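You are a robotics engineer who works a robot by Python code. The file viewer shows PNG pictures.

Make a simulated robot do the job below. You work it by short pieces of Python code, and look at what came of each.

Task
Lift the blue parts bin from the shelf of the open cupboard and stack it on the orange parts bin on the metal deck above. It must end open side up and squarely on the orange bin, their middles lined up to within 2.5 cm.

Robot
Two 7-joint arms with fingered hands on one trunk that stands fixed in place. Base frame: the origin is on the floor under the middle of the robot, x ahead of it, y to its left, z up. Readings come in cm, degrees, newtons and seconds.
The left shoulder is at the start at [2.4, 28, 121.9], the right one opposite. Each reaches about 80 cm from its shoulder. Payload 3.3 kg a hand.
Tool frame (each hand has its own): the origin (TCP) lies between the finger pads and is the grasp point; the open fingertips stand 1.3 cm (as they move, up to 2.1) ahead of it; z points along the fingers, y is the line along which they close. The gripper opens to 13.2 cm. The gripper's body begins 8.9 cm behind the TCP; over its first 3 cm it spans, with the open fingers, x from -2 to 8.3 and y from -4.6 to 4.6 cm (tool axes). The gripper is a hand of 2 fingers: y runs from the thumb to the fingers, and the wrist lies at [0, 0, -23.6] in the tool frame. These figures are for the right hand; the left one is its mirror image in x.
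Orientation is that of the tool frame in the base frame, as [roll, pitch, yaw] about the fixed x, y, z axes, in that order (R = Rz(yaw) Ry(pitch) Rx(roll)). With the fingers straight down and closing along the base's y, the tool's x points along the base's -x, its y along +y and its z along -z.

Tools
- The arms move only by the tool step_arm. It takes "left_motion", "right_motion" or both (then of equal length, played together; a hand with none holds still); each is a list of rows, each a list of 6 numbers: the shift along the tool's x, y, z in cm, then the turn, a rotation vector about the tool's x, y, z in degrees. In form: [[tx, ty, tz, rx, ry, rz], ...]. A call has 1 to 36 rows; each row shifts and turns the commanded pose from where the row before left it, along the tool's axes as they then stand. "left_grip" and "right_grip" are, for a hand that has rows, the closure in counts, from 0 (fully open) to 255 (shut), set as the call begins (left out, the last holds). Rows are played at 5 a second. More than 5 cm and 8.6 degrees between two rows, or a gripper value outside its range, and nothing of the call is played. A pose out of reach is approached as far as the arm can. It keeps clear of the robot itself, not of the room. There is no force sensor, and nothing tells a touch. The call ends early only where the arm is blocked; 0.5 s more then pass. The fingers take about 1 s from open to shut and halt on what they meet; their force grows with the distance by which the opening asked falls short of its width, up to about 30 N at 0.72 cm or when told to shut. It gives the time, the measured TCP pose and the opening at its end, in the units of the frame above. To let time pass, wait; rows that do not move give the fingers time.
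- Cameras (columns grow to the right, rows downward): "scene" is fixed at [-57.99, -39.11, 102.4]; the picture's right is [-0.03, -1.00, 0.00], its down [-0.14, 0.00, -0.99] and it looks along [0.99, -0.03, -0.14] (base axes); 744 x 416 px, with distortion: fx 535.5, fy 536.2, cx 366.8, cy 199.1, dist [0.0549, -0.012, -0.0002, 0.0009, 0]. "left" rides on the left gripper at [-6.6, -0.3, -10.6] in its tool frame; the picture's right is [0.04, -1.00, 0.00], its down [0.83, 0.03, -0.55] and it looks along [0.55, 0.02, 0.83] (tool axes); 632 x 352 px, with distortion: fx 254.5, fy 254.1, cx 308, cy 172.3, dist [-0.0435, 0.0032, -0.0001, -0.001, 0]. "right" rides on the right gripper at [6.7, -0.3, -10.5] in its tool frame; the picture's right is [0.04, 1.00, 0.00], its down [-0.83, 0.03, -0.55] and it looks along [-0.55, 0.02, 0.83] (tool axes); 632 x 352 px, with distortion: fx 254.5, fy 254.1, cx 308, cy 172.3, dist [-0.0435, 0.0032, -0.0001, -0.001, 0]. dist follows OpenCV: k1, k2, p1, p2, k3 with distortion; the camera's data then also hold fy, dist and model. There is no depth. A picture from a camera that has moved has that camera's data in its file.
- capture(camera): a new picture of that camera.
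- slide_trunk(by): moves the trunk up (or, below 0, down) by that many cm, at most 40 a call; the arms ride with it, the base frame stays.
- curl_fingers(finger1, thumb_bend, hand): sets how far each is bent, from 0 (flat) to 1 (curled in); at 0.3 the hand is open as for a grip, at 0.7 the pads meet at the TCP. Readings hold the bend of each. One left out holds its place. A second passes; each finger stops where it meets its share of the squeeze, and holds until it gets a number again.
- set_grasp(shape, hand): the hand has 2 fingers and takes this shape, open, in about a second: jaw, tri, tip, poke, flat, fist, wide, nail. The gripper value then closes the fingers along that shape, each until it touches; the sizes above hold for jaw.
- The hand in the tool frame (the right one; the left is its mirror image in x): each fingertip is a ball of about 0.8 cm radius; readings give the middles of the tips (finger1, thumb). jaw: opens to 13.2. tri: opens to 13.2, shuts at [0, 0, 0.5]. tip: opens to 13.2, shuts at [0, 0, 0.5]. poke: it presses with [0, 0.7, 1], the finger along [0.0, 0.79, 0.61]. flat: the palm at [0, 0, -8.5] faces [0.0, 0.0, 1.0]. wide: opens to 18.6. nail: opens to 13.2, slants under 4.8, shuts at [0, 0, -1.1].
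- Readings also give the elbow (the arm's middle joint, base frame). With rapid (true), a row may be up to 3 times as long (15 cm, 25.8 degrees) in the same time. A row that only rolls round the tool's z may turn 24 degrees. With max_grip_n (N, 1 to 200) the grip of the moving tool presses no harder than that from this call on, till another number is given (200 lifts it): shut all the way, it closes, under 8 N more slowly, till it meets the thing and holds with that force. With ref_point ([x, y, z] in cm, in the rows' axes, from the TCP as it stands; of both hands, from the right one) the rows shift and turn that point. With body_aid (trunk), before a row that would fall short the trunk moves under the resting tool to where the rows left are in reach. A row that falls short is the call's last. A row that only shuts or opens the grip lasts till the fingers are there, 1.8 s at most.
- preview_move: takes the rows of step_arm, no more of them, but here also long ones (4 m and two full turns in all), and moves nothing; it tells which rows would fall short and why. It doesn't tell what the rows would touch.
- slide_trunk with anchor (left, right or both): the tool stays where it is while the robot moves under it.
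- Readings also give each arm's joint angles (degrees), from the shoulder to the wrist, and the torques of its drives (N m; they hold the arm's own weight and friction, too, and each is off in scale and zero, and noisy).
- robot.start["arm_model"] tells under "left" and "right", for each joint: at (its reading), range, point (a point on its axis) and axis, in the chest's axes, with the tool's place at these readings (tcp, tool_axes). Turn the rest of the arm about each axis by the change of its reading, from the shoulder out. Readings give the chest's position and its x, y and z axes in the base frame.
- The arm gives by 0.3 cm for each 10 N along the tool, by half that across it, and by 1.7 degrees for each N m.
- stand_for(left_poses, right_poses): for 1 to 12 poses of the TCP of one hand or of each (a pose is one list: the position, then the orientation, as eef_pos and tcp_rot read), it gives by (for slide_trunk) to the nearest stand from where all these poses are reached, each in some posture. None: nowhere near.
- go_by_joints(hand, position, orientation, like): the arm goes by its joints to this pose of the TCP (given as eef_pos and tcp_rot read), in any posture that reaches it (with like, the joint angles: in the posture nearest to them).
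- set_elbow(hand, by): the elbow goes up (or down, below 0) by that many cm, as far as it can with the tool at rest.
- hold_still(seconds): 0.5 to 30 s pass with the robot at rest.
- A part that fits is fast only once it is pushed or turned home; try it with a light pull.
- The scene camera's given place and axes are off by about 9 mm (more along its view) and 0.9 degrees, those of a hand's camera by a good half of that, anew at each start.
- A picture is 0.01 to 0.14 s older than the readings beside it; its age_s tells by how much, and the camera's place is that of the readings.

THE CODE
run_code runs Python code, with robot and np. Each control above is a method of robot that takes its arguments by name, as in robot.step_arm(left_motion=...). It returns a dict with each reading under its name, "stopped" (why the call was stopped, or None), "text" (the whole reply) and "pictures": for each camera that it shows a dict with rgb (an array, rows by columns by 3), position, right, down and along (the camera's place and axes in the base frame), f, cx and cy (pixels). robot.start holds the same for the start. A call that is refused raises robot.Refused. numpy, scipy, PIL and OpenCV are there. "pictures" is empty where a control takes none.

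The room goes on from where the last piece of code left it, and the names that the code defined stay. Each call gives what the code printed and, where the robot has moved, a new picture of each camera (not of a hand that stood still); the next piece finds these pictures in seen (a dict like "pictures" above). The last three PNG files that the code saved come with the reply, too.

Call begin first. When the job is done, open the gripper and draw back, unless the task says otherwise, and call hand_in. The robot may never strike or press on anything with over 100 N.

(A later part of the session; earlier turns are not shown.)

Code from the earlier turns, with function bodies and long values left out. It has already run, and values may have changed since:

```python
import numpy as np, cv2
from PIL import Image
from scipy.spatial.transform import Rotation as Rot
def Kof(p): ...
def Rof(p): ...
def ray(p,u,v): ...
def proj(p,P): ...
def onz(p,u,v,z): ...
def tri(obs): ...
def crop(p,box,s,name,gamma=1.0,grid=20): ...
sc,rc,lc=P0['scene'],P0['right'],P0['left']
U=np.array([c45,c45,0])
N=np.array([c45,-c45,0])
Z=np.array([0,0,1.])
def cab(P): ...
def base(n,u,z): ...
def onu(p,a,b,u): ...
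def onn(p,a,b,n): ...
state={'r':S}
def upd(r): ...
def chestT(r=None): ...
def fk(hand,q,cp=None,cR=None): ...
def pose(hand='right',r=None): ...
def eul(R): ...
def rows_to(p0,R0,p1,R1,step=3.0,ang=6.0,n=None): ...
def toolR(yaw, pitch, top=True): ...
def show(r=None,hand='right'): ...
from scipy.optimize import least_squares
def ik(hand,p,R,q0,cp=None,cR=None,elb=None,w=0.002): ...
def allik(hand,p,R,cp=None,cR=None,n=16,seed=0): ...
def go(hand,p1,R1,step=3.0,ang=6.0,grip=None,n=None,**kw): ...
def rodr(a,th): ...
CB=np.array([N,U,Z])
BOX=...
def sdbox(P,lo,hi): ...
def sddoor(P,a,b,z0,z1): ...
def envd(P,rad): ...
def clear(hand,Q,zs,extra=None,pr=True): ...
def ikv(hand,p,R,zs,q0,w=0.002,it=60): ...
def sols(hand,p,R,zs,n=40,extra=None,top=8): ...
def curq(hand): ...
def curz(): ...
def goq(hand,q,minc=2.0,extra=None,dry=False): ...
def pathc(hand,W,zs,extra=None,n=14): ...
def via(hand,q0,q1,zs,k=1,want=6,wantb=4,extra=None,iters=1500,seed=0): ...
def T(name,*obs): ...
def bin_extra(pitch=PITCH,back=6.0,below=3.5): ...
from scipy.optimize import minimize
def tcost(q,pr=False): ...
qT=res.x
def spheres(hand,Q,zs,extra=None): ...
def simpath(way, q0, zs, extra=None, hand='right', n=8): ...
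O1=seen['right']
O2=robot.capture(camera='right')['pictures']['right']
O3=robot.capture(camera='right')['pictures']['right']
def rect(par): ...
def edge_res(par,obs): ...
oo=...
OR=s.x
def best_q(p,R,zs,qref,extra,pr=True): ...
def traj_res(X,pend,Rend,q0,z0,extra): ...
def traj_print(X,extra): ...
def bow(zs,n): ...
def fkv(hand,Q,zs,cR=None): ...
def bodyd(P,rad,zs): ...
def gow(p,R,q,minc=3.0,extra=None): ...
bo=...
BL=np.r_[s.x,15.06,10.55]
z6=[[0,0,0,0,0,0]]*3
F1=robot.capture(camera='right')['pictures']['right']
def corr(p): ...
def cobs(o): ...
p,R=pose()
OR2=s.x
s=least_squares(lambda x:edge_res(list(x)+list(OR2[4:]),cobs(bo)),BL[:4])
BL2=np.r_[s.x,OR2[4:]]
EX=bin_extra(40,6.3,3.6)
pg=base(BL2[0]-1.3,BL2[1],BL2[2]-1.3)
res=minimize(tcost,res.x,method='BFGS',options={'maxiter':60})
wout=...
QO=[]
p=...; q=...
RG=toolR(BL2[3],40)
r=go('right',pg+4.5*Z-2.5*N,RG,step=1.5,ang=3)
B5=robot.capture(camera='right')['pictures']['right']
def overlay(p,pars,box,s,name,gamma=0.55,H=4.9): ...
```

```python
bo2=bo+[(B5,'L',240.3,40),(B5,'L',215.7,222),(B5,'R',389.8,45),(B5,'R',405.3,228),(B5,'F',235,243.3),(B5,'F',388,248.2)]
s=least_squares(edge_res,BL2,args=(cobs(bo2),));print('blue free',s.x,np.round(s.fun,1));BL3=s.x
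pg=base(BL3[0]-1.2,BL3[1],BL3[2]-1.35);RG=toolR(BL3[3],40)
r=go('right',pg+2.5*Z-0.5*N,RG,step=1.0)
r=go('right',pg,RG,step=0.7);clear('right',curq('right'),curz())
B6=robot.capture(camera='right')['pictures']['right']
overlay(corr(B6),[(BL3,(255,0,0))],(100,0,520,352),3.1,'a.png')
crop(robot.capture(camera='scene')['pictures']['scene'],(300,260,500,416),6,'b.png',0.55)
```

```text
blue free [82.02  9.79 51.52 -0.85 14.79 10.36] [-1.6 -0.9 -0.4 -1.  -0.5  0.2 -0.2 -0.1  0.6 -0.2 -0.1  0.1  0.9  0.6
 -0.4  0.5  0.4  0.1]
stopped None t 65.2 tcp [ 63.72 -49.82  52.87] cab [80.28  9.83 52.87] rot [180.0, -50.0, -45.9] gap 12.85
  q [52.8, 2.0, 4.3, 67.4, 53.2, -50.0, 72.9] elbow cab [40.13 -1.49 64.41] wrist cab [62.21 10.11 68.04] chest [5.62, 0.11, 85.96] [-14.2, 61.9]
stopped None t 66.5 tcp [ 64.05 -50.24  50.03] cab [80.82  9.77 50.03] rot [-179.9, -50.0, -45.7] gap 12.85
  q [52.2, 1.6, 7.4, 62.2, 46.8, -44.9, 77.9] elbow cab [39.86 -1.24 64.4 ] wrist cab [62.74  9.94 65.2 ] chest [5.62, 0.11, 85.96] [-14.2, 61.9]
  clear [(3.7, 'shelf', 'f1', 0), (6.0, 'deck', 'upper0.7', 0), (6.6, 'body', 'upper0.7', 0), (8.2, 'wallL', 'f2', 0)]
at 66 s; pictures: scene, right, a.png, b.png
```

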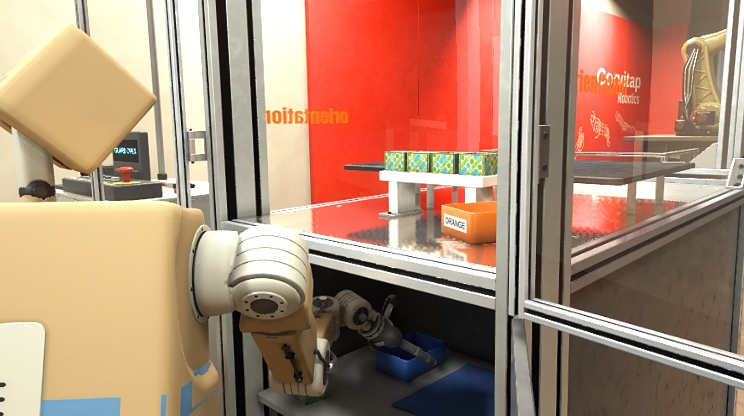

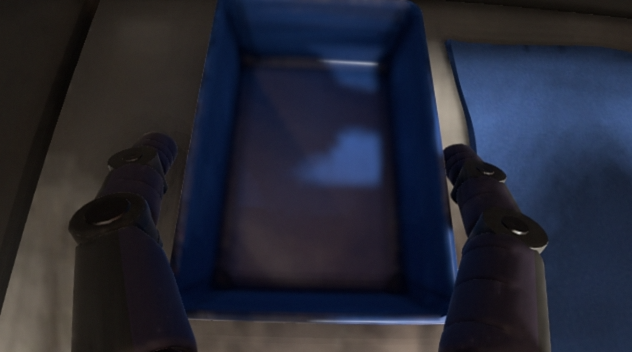

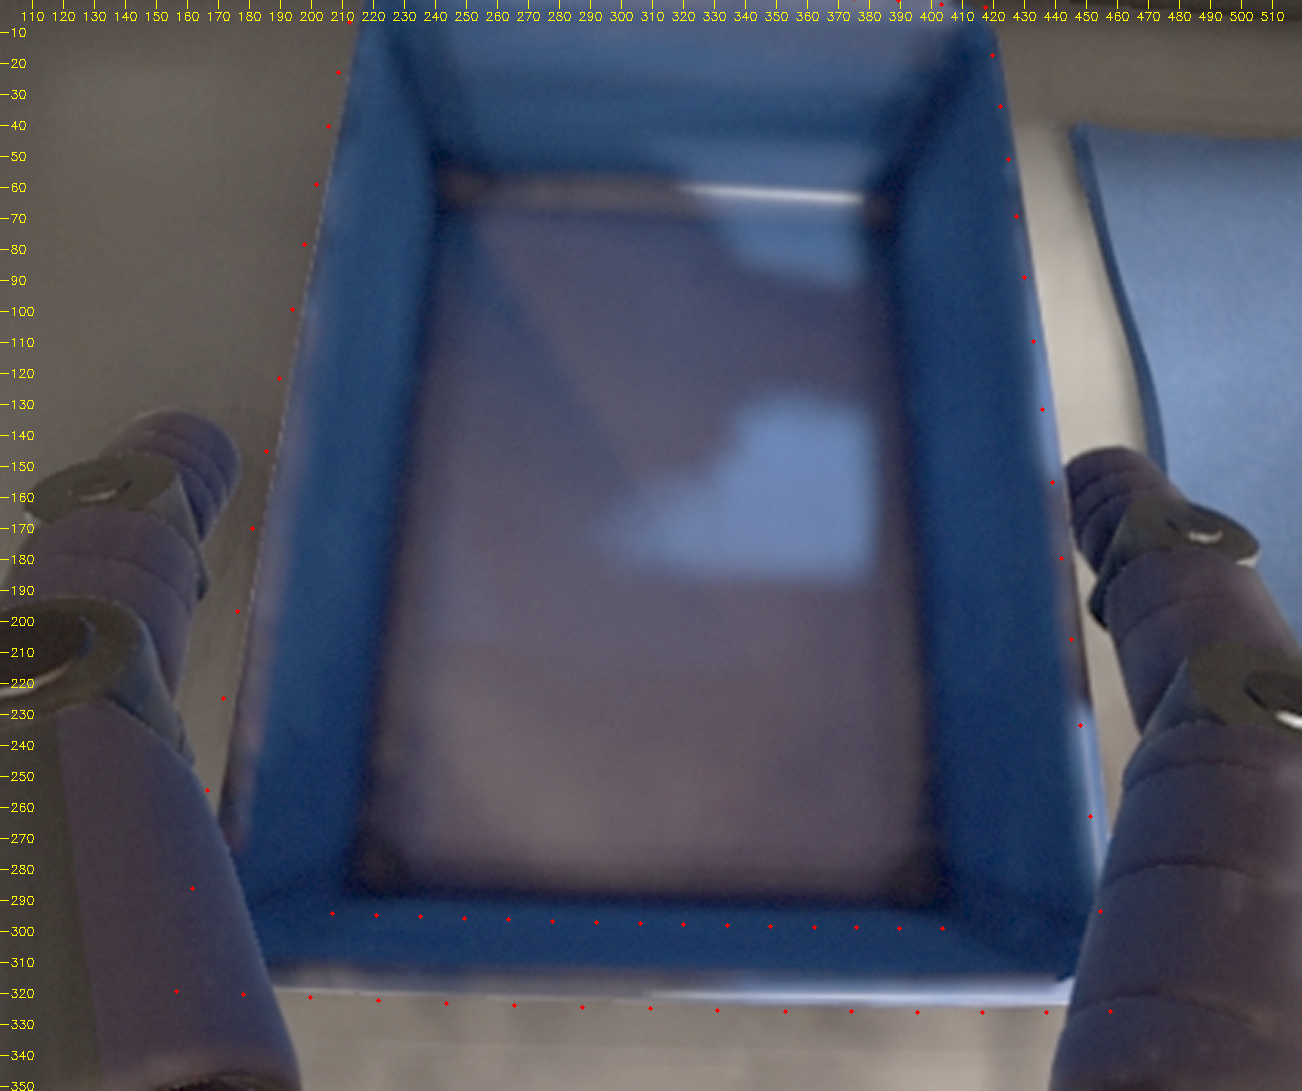

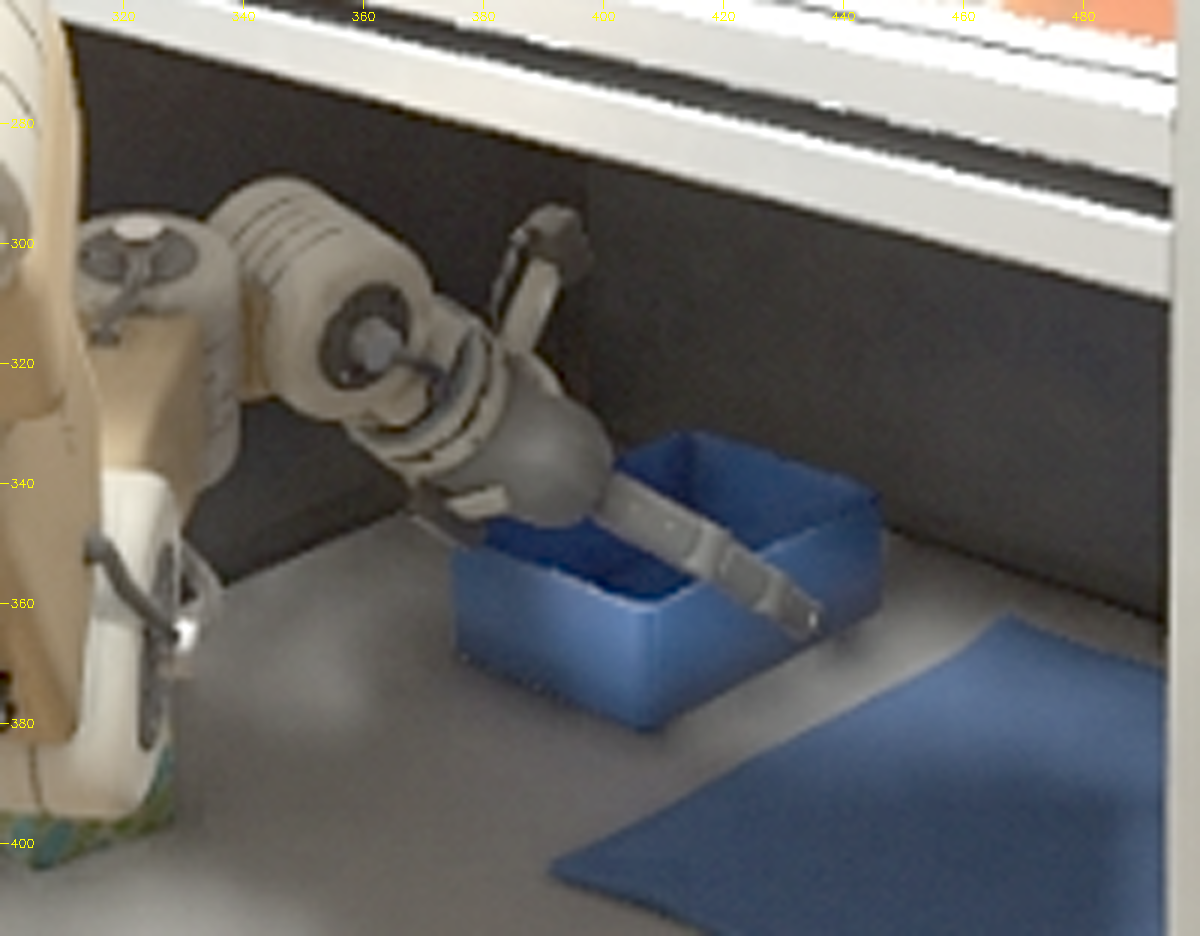

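```python
pg2=pg-0.22*U-0.1*Z
r=go('right',pg2,RG,n=2)
r=upd(robot.step_arm(right_motion=[[0]*6]*5,right_grip=255,max_grip_n=18));show(r);print(r['right_fingertips'],r['right_bend'])
B7=robot.capture(camera='right')['pictures']['right']
r=go('right',pose()[0]+1.5*Z,RG,step=0.5);print(r['right_fingertips'])
B8=robot.capture(camera='right')['pictures']['right']
crop(B7,(100,0,520,352),3.1,'a.png',0.55,10);crop(B8,(100,0,520,352),3.1,'c.png',0.55,10)
crop(robot.capture(camera='scene')['pictures']['scene'],(300,260,500,416),6,'b.png',0.55)
```

```text
stopped None t 67.4 tcp [ 63.93 -50.59  50.04] cab [80.98  9.43 50.04] rot [180.0, -49.9, -46.3] gap 12.85
  q [52.3, 1.7, 7.5, 62.1, 47.2, -44.9, 77.9] elbow cab [39.86 -1.24 64.4 ] wrist cab [62.93  9.84 65.24] chest [5.62, 0.11, 85.96] [-14.2, 61.9]
stopped None t 69.7 tcp [ 63.94 -50.59  50.04] cab [80.98  9.44 50.04] rot [179.9, -49.9, -46.2] gap 9.94
  q [52.3, 1.7, 7.4, 62.1, 47.2, -44.9, 77.8] elbow cab [39.86 -1.24 64.4 ] wrist cab [62.94  9.86 65.24] chest [5.62, 0.11, 85.96] [-14.2, 61.9]
[[-0.03, 5.64, 0.54], [-0.07, -5.88, 0.51]] [0.4, 0.4]
stopped None t 70.7 tcp [ 64.01 -50.41  51.43] cab [80.91  9.62 51.43] rot [-179.7, -50.2, -45.8] gap 9.94
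  q [52.6, 1.8, 6.8, 64.6, 49.1, -47.1, 75.5] elbow cab [40.06 -1.03 64.52] wrist cab [62.78  9.75 66.54] chest [5.63, 0.11, 85.96] [-14.2, 61.9]
[[-0.03, 5.64, 0.54], [-0.07, -5.88, 0.51]]
at 71 s; pictures: scene, right, a.png, c.png, b.png
```

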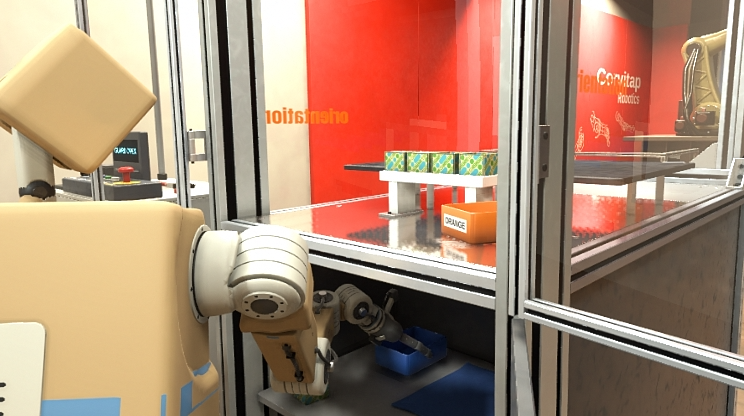

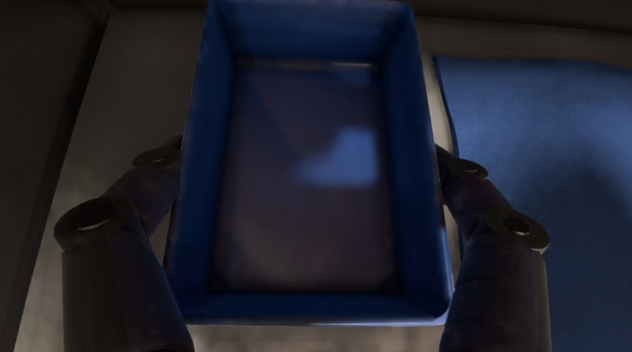

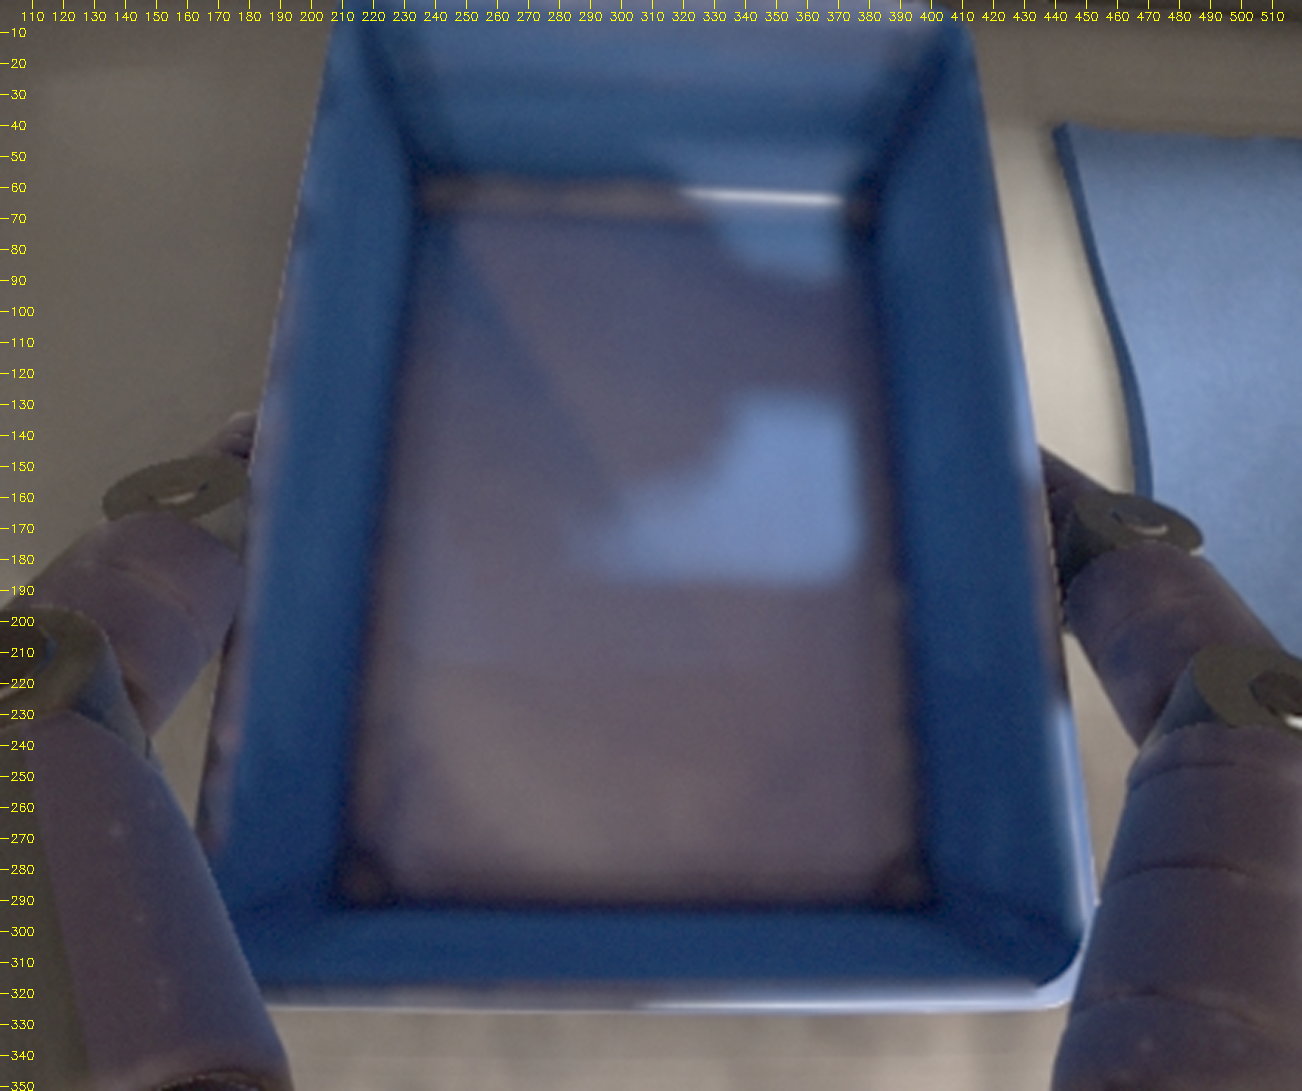

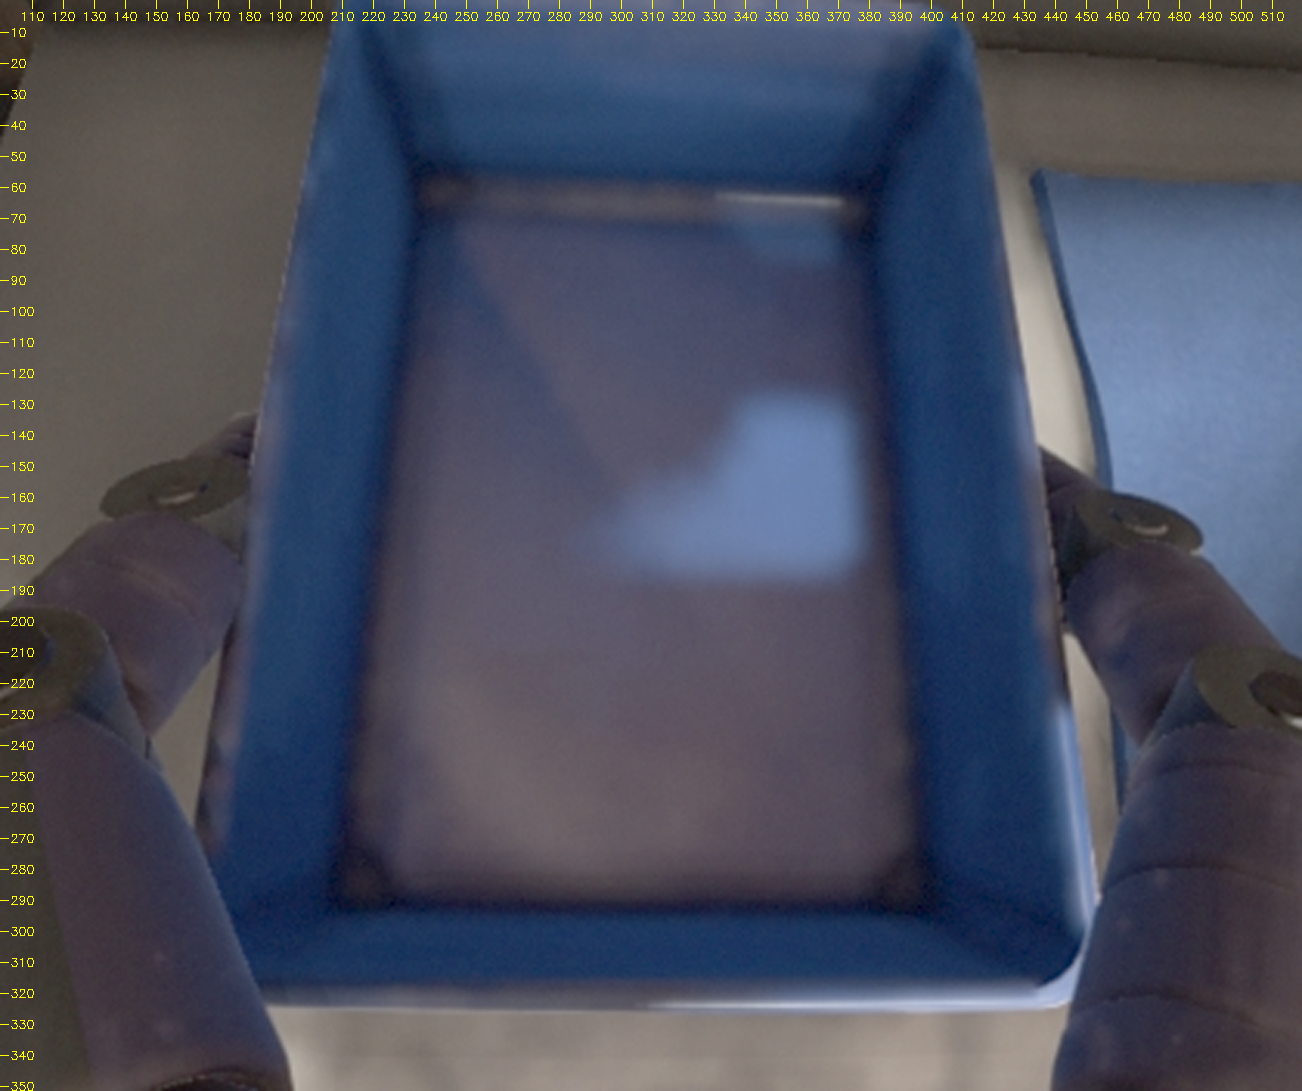

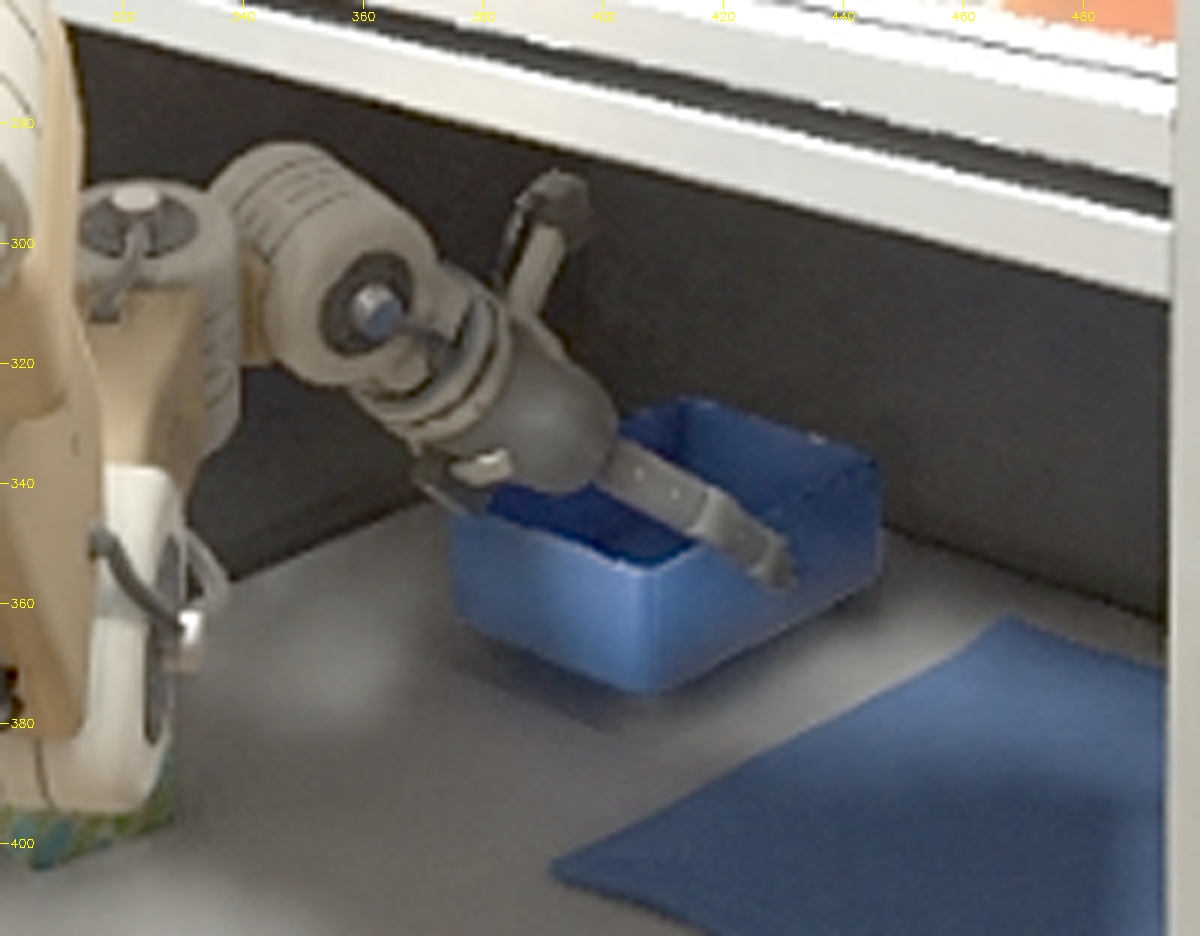

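```python
def seg(p,y,step=1.5,ang=3,minc=2.5):
    R=toolR(y,40);p0,R0=pose();q=curq('right');rv=Rot.from_matrix(R0.T@R).as_rotvec();Q=[]
    for t in np.linspace(0,1,7)[1:]:
        q,e,_=ikv('right',p0+(p-p0)*t,R0@Rot.from_rotvec(rv*t).as_matrix(),curz(),q);Q.append(q)
    c=clear('right',np.array(Q[1:]),curz(),EX)
    pv=robot.preview_move(right_motion=rows_to(p0,R0,p,R,step,ang))['text'].split('\n')[0]
    if min(x[0] for x in c if x[1]!='body')<minc or 'every row' not in pv: raise RuntimeError('not moved: '+pv)
    r=go('right',p,R,step=step,ang=ang)
    if r['stopped']: raise RuntimeError(r['stopped'])
    return r
def trunk(to,anchor=True):
    r=upd(robot.slide_trunk(by=to-curz(),anchor='right') if anchor else robot.slide_trunk(by=to-curz()));show(r);clear('right',curq('right'),curz(),EX)
    if r['stopped']: raise RuntimeError(r['stopped'])
seg(base(80.5,9.5,54.3),-1,step=1,minc=1.5)
seg(base(74,5,54.5),2)
trunk(91)
seg(base(67,1,54.5),6)
trunk(96)
```

```text
clear [(1.9, 'shelf', 'bin', 0), (5.3, 'deck', 'upper0.7', 4), (6.9, 'body', 'upper0.7', 0), (8.4, 'postL', 'fore1.0', 4)]
stopped None t 71.9 tcp [ 63.51 -50.24  54.37] cab [80.43  9.38 54.37] rot [180.0, -50.2, -46.3] gap 9.94
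  q [54.2, 2.3, 4.0, 68.7, 56.3, -51.5, 69.6] elbow cab [40.62 -1.29 65.01] wrist cab [62.31  9.79 69.48] chest [5.63, 0.11, 85.96] [-14.2, 61.9]
  clear [(3.9, 'shelf', 'bin', 0), (5.5, 'body', 'upper0.7', 4), (5.6, 'deck', 'wrist', 4), (8.1, 'carton', 'bin', 4)]
stopped None t 73.6 tcp [ 56.02 -48.66  54.54] cab [74.02  5.2  54.54] rot [180.0, -50.0, -43.0] gap 9.97
  q [40.2, 4.8, -2.0, 94.7, 73.2, -61.3, 53.7] elbow cab [36.96 -5.55 60.46] wrist cab [55.95  4.57 69.71] chest [5.53, 0.15, 86.1] [-14.2, 61.9]
stopped None t 75.1 tcp [ 56.02 -48.65  54.32] cab [74.01  5.21 54.32] rot [179.8, -49.7, -43.0] gap 9.97
  q [33.3, 2.0, 3.2, 87.9, 54.7, -54.2, 69.6] elbow cab [34.63 -6.84 64.31] wrist cab [56.02  4.67 69.58] chest [4.5, -0.06, 90.57] [-19.1, 57.0]
  clear [(4.4, 'body', 'upper0.7', 0), (4.6, 'shelf', 'bin', 0), (5.1, 'deck', 'wrist', 0), (7.9, 'carton', 'bin', 0)]
  clear [(3.2, 'body', 'upper0.7', 4), (3.8, 'shelf', 'bin', 0), (5.6, 'deck', 'wrist', 4), (6.3, 'carton', 'bin', 2)]
stopped None t 76.7 tcp [ 48.18 -46.61  54.68] cab [67.03  1.11 54.68] rot [179.8, -50.0, -38.5] gap 9.97
  q [17.7, 1.5, 1.2, 111.2, 61.9, -59.3, 59.0] elbow cab [ 28.91 -11.71  61.72] wrist cab [49.05 -0.85 69.85] chest [4.45, -0.05, 90.58] [-19.1, 57.0]
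stopped None t 78.2 tcp [ 48.   -46.6   54.65] cab [66.89  0.99 54.65] rot [179.7, -50.0, -38.5] gap 9.97
  q [11.3, -0.2, 5.6, 100.0, 41.3, -49.9, 78.5] elbow cab [ 26.52 -13.62  67.05] wrist cab [48.92 -0.93 69.82] chest [3.3, 0.03, 96.25] [-24.5, 51.6]
  clear [(2.5, 'body', 'upper0.7', 0), (4.3, 'shelf', 'bin', 0), (5.3, 'deck', 'wrist', 0), (7.0, 'carton', 'bin', 0)]
at 78 s; pictures: scene, right, left
```

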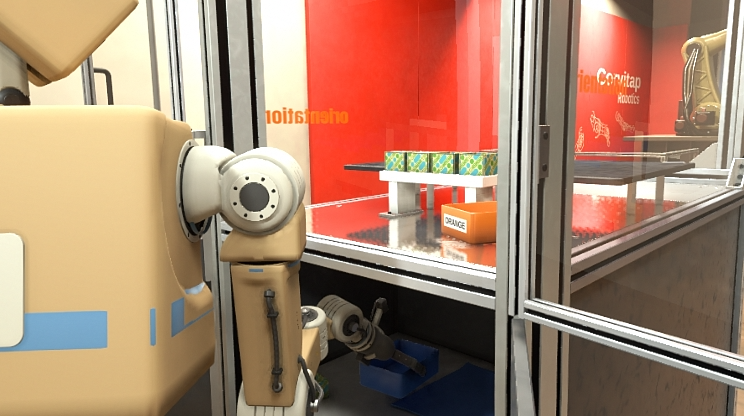

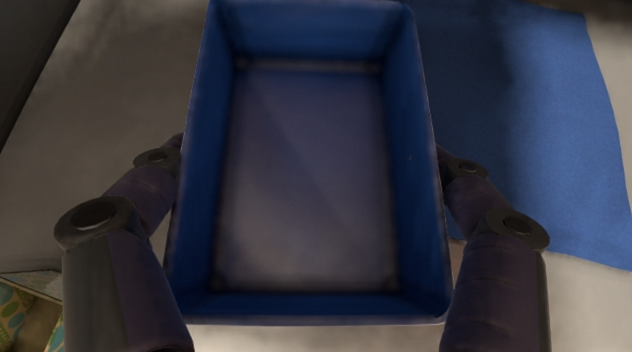

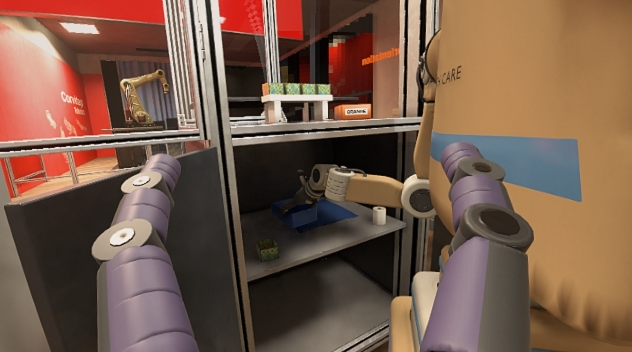

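```python
seg(base(60,-2,55),12)
trunk(102)
seg(base(52,-2,55.5),24)
seg(base(44,3,56),38)
```

```text
clear [(2.2, 'body', 'upper0.7', 4), (4.3, 'shelf', 'bin', 0), (5.1, 'deck', 'wrist', 4), (6.1, 'carton', 'f2', 1)]
stopped None t 80.0 tcp [ 41.04 -43.87  54.87] cab [60.04 -2.   54.87] rot [-179.8, -50.2, -33.3] gap 9.97
  q [-5.7, -2.1, 6.3, 117.4, 33.2, -50.9, 80.6] elbow cab [ 19.73 -18.79  67.4 ] wrist cab [42.3  -5.76 69.98] chest [3.26, 0.04, 96.25] [-24.5, 51.6]
stopped None t 81.6 tcp [ 41.03 -43.9   54.85] cab [60.05 -2.03 54.85] rot [-179.8, -50.2, -33.3] gap 9.97
  q [-7.4, -1.4, 7.5, 103.5, 25.0, -39.9, 90.8] elbow cab [ 20.07 -19.45  72.74] wrist cab [42.32 -5.79 69.96] chest [2.4, -0.02, 102.02] [-30.2, 45.8]
  clear [(2.2, 'body', 'upper0.7', 0), (4.6, 'shelf', 'bin', 0), (5.1, 'deck', 'wrist', 0), (7.3, 'carton', 'f2', 0)]
  clear [(2.2, 'body', 'upper0.7', 0), (4.5, 'shelf', 'bin', 0), (5.3, 'deck', 'wrist', 0), (6.6, 'carton', 'bin', 4)]
stopped None t 83.2 tcp [ 35.58 -38.31  55.79] cab [52.25 -1.93 55.79] rot [-179.8, -50.2, -21.0] gap 9.97
  q [-23.6, -0.6, 5.0, 116.2, 13.9, -37.0, 93.7] elbow cab [ 14.05 -25.21  75.33] wrist cab [35.72 -9.38 70.9 ] chest [2.36, -0.02, 102.02] [-30.2, 45.8]
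  clear [(1.6, 'body', 'upper0.7', 4), (3.7, 'carton', 'bin', 2), (5.4, 'shelf', 'bin', 0), (7.5, 'deck', 'wrist', 0)]
stopped None t 85.2 tcp [ 33.01 -28.9   55.76] cab [43.78  2.91 55.76] rot [-179.5, -49.5, -7.4] gap 9.96
  q [-31.2, -1.5, -4.7, 120.6, 12.0, -33.3, 87.0] elbow cab [ 11.3  -26.73  76.94] wrist cab [29.69 -8.21 71.09] chest [2.31, 0.1, 102.17] [-30.2, 45.8]
at 85 s; pictures: scene, right, left
```

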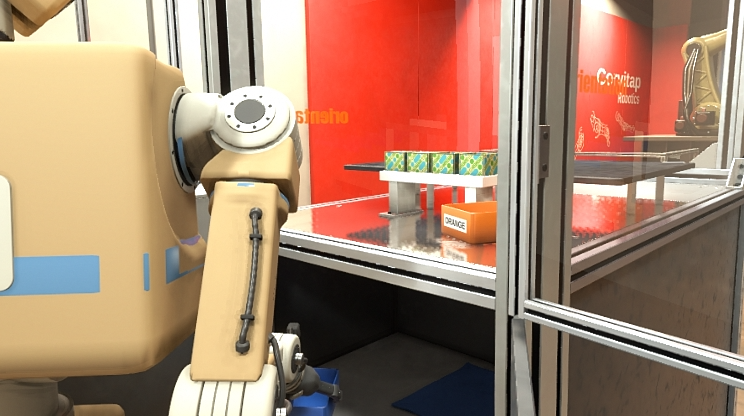

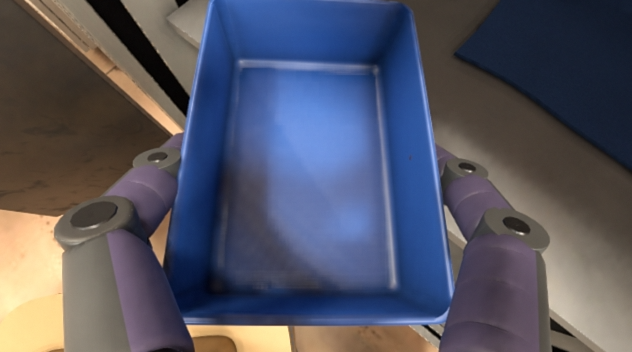

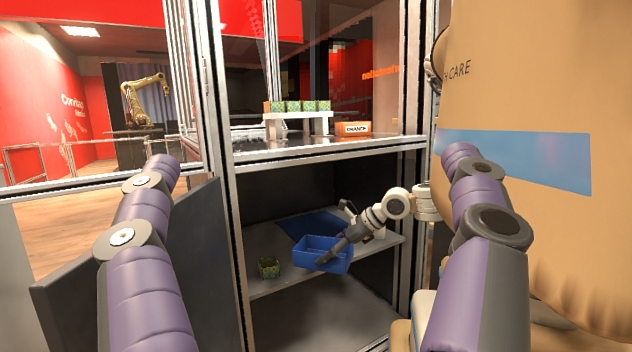

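```python
seg(base(36,9,56),54)
seg(base(28.5,13.5,56),71)
P,rad,nm=spheres('right',curq('right')[None],curz(),EX)
print(sorted([(round(float(42.3-P[0,i]@N-rad[i]),1),nm[i]) for i in range(len(nm))])[:4])
```

```text
clear [(1.5, 'body', 'upper0.7', 4), (5.3, 'shelf', 'bin', 0), (5.6, 'carton', 'bin', 0), (7.5, 'postL', 'bin', 4)]
stopped None t 86.9 tcp [ 31.94 -19.12  56.03] cab [36.1   9.07 56.03] rot [179.9, -50.0, 8.9] gap 9.96
  q [-32.8, -2.0, -13.5, 120.5, 8.0, -31.9, 78.5] elbow cab [ 10.03 -27.14  77.69] wrist cab [25.42 -5.52 71.2 ] chest [2.3, 0.12, 102.17] [-30.2, 45.8]
  clear [(1.1, 'body', 'fore1.0', 4), (7.4, 'postL', 'bin', 3), (8.6, 'wallL', 'bin', 3), (9.0, 'doorL', 'bin', 4)]
stopped None t 88.5 tcp [ 29.57 -10.49  56.03] cab [28.33 13.49 56.03] rot [179.5, -49.9, 26.3] gap 9.96
  q [-32.0, 0.3, -20.5, 118.9, 1.1, -33.3, 73.8] elbow cab [ 10.86 -27.51  77.44] wrist cab [22.34 -3.54 71.23] chest [2.3, 0.14, 102.17] [-30.2, 45.8]
[(6.1, 'f1'), (6.6, 'bin'), (6.6, 'bin'), (7.5, 'f1b')]
at 89 s; pictures: scene, right
```

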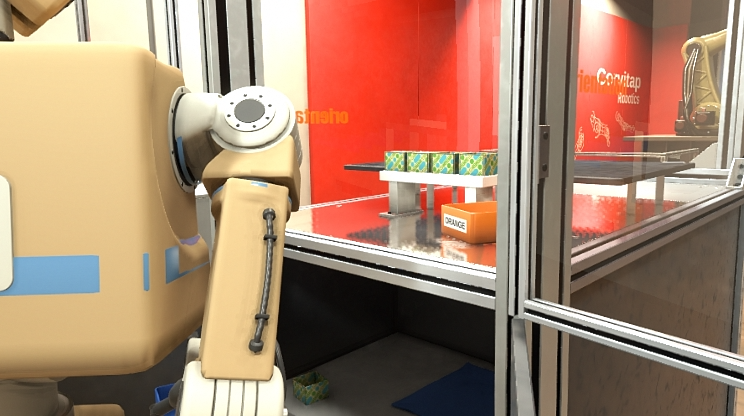

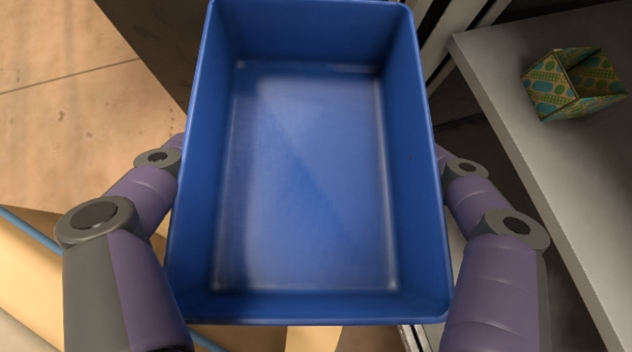

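```python
for to in (115,130,145):
    trunk(to,anchor=False)
    p,R=pose()
    if abs(cab(p)[0]-28.3)>1.5: print('drift');break
```

```text
stopped None t 90.7 tcp [ 29.58 -10.49  68.78] cab [28.33 13.5  68.78] rot [179.6, -49.9, 26.2] gap 9.96
  q [-33.7, -1.9, -17.8, 117.6, -2.0, -34.7, 73.9] elbow cab [ 10.15 -27.15  89.47] wrist cab [22.36 -3.54 83.98] chest [0.86, 0.12, 114.93] [-43.1, 33.0]
  clear [(1.1, 'body', 'upper1.0', 0), (8.2, 'postL', 'bin', 0), (9.2, 'wallL', 'bin', 0), (9.4, 'doorL', 'bin', 0)]
stopped None t 93.0 tcp [ 29.63 -10.66  83.79] cab [28.49 13.41 83.79] rot [179.6, -49.9, 26.2] gap 9.96
  q [-34.8, -4.0, -15.5, 116.8, -4.4, -35.4, 73.3] elbow cab [  9.14 -26.49 104.95] wrist cab [22.52 -3.62 98.99] chest [0.22, 0.1, 129.87] [-58.1, 17.9]
  clear [(0.1, 'body', 'upper1.0', 0), (5.8, 'deck', 'f1', 0), (8.4, 'postL', 'bin', 0), (9.3, 'upL', 'bin', 0)]
stopped None t 95.4 tcp [ 29.69 -10.54  98.86] cab [28.45 13.54 98.86] rot [179.5, -49.9, 26.2] gap 9.96
  q [-35.2, -5.3, -14.3, 116.7, -5.6, -35.6, 72.6] elbow cab [  8.99 -26.48 119.85] wrist cab [ 22.43  -3.48 114.06] chest [0.05, 0.24, 145.1] [-73.3, 2.8]
  clear [(-0.5, 'body', 'upper1.0', 0), (8.3, 'postL', 'bin', 0), (9.3, 'upL', 'bin', 0), (9.3, 'wallL', 'bin', 0)]
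at 95 s; pictures: scene, right, left
```

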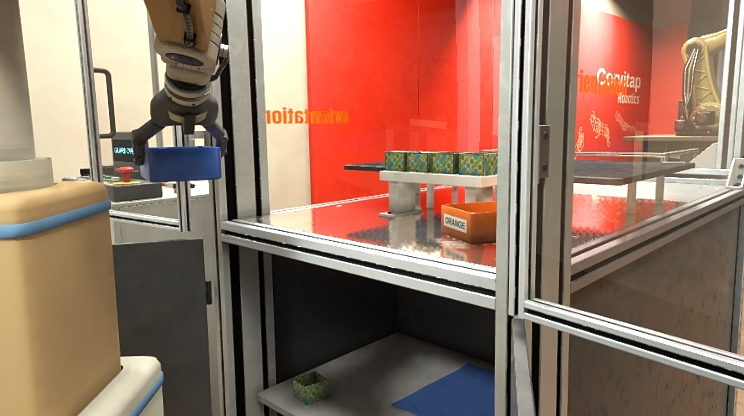

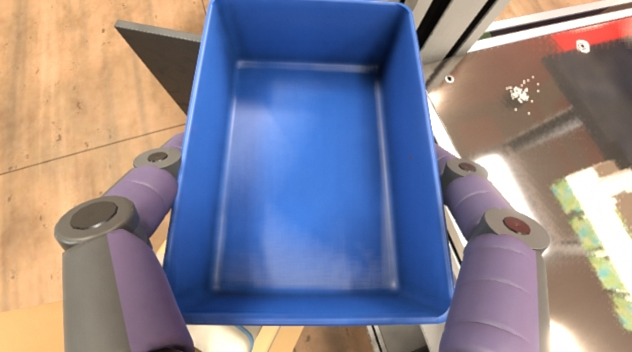

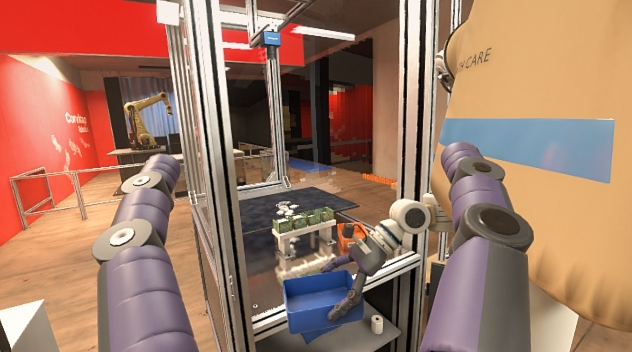

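```python
pw=base(39,8,99.5);Rw=toolR(42,40)
q=best_q(pw,Rw,curz(),np.array([-25,18,-35,120,30,-38,90.]),EX)
Q=np.linspace(curq('right'),q,7);pp,RR,_=fkv('right',Q,curz());print(pp@CB.T,np.degrees(np.arcsin(-RR[:,2,2])),np.degrees(RR[:,2,1]))
r=gow(pw,Rw,q,extra=EX)
seg(base(48,-4,99),8)
seg(base(54,-15,98.5),-20)
```

```text
zs 145.1 q [ -8.  27. -61. 114.  62. -44.  97.] elbow [ 27. -28. 118.] err 0.0
  clear [(2.5, 'body', 'fore1.0', 0), (7.6, 'postL', 'bin', 0), (9.1, 'wallL', 'bin', 0), (10.3, 'deck', 'bin', 0)]
[[ 28.09  13.18  99.05]
 [ 29.65  14.17  99.62]
 [ 31.08  14.46  99.95]
 [ 32.58  13.99 100.02]
 [ 34.31  12.76  99.88]
 [ 36.43  10.76  99.66]
 [ 39.     8.    99.5 ]] [39.98 39.75 39.82 40.09 40.37 40.43 40.  ] [ 0.24 -0.45 -1.02 -1.31 -1.24 -0.78 -0.  ]
  clear [(-0.5, 'body', 'upper1.0', 0), (5.3, 'postL', 'bin', 8), (6.6, 'wallL', 'bin', 14), (6.7, 'upL', 'bin', 12)]
stopped None t 98.0 tcp [ 33.2  -21.87  99.45] cab [38.94  8.01 99.45] rot [179.7, -50.2, -2.6] gap 9.96
  q [-11.5, 24.6, -57.1, 115.3, 61.1, -41.9, 93.4] elbow cab [ 25.29 -28.25 117.83] wrist cab [ 25.47  -4.12 114.56] chest [0.17, 0.12, 145.03] [-73.3, 2.8]
  clear [(2.4, 'body', 'fore1.0', 0), (9.8, 'deck', 'bin', 4), (11.4, 'stand', 'bin', 4), (12.3, 'postL', 'bin', 0)]
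stopped None t 100.7 tcp [ 31.11 -36.95  98.99] cab [48.13 -4.13 98.99] rot [-179.9, -49.6, -37.3] gap 9.95
  q [-19.9, 11.7, -30.8, 113.2, 70.3, -39.8, 89.6] elbow cab [ 18.99 -26.82 117.45] wrist cab [ 30.32  -6.58 114.29] chest [0.2, 0.09, 145.1] [-73.3, 2.8]
  clear [(4.0, 'body', 'fore1.0', 0), (5.0, 'stand', 'bin', 4), (9.3, 'deck', 'bin', 4), (12.2, 'postR', 'f1', 4)]
stopped None t 103.2 tcp [ 27.37 -48.58  98.69] cab [ 53.7  -15.    98.69] rot [179.9, -50.1, -64.9] gap 9.95
  q [-15.2, -1.6, -3.8, 107.0, 70.3, -38.3, 86.6] elbow cab [ 16.86 -21.16 116.55] wrist cab [ 36.69  -8.8  113.83] chest [0.24, 0.11, 145.15] [-73.3, 2.8]
at 103 s; pictures: scene, right
```

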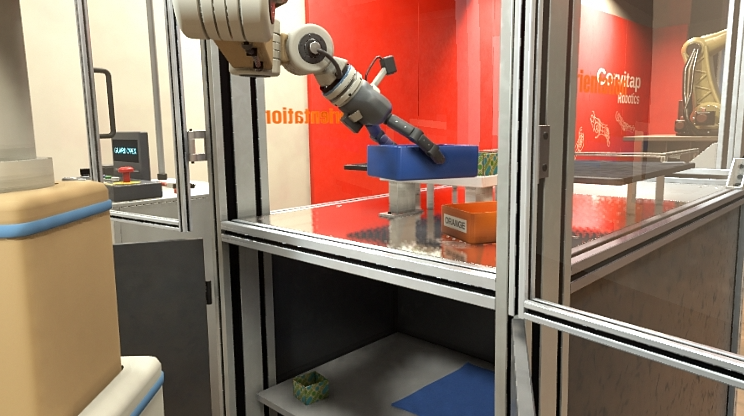

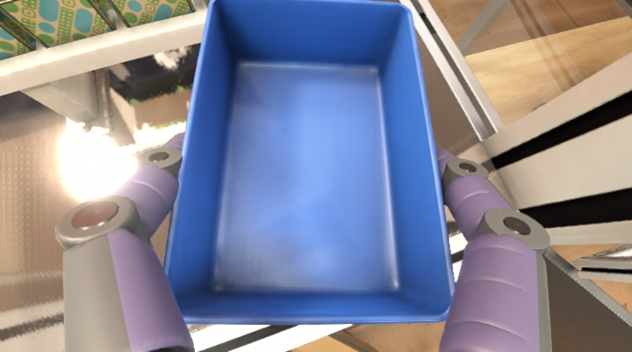

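```python
H1=robot.capture(camera='right')['pictures']['right'];S5=robot.capture(camera='scene')['pictures']['scene']
a=crop(H1,(150,0,470,176),4.5,'a.png',1.0,10);b=crop(H1,(150,176,470,352),4.5,'b.png',1.0,10)
a=crop(S5,(350,130,520,255),6,'c.png',1.0,10);b=crop(sc,(350,190,520,255),6,'c.png',1.0,10)
Image.fromarray(np.vstack([a,b])).save('c.png')
```

```text
at 103 s; pictures: a.png, b.png, c.png
```

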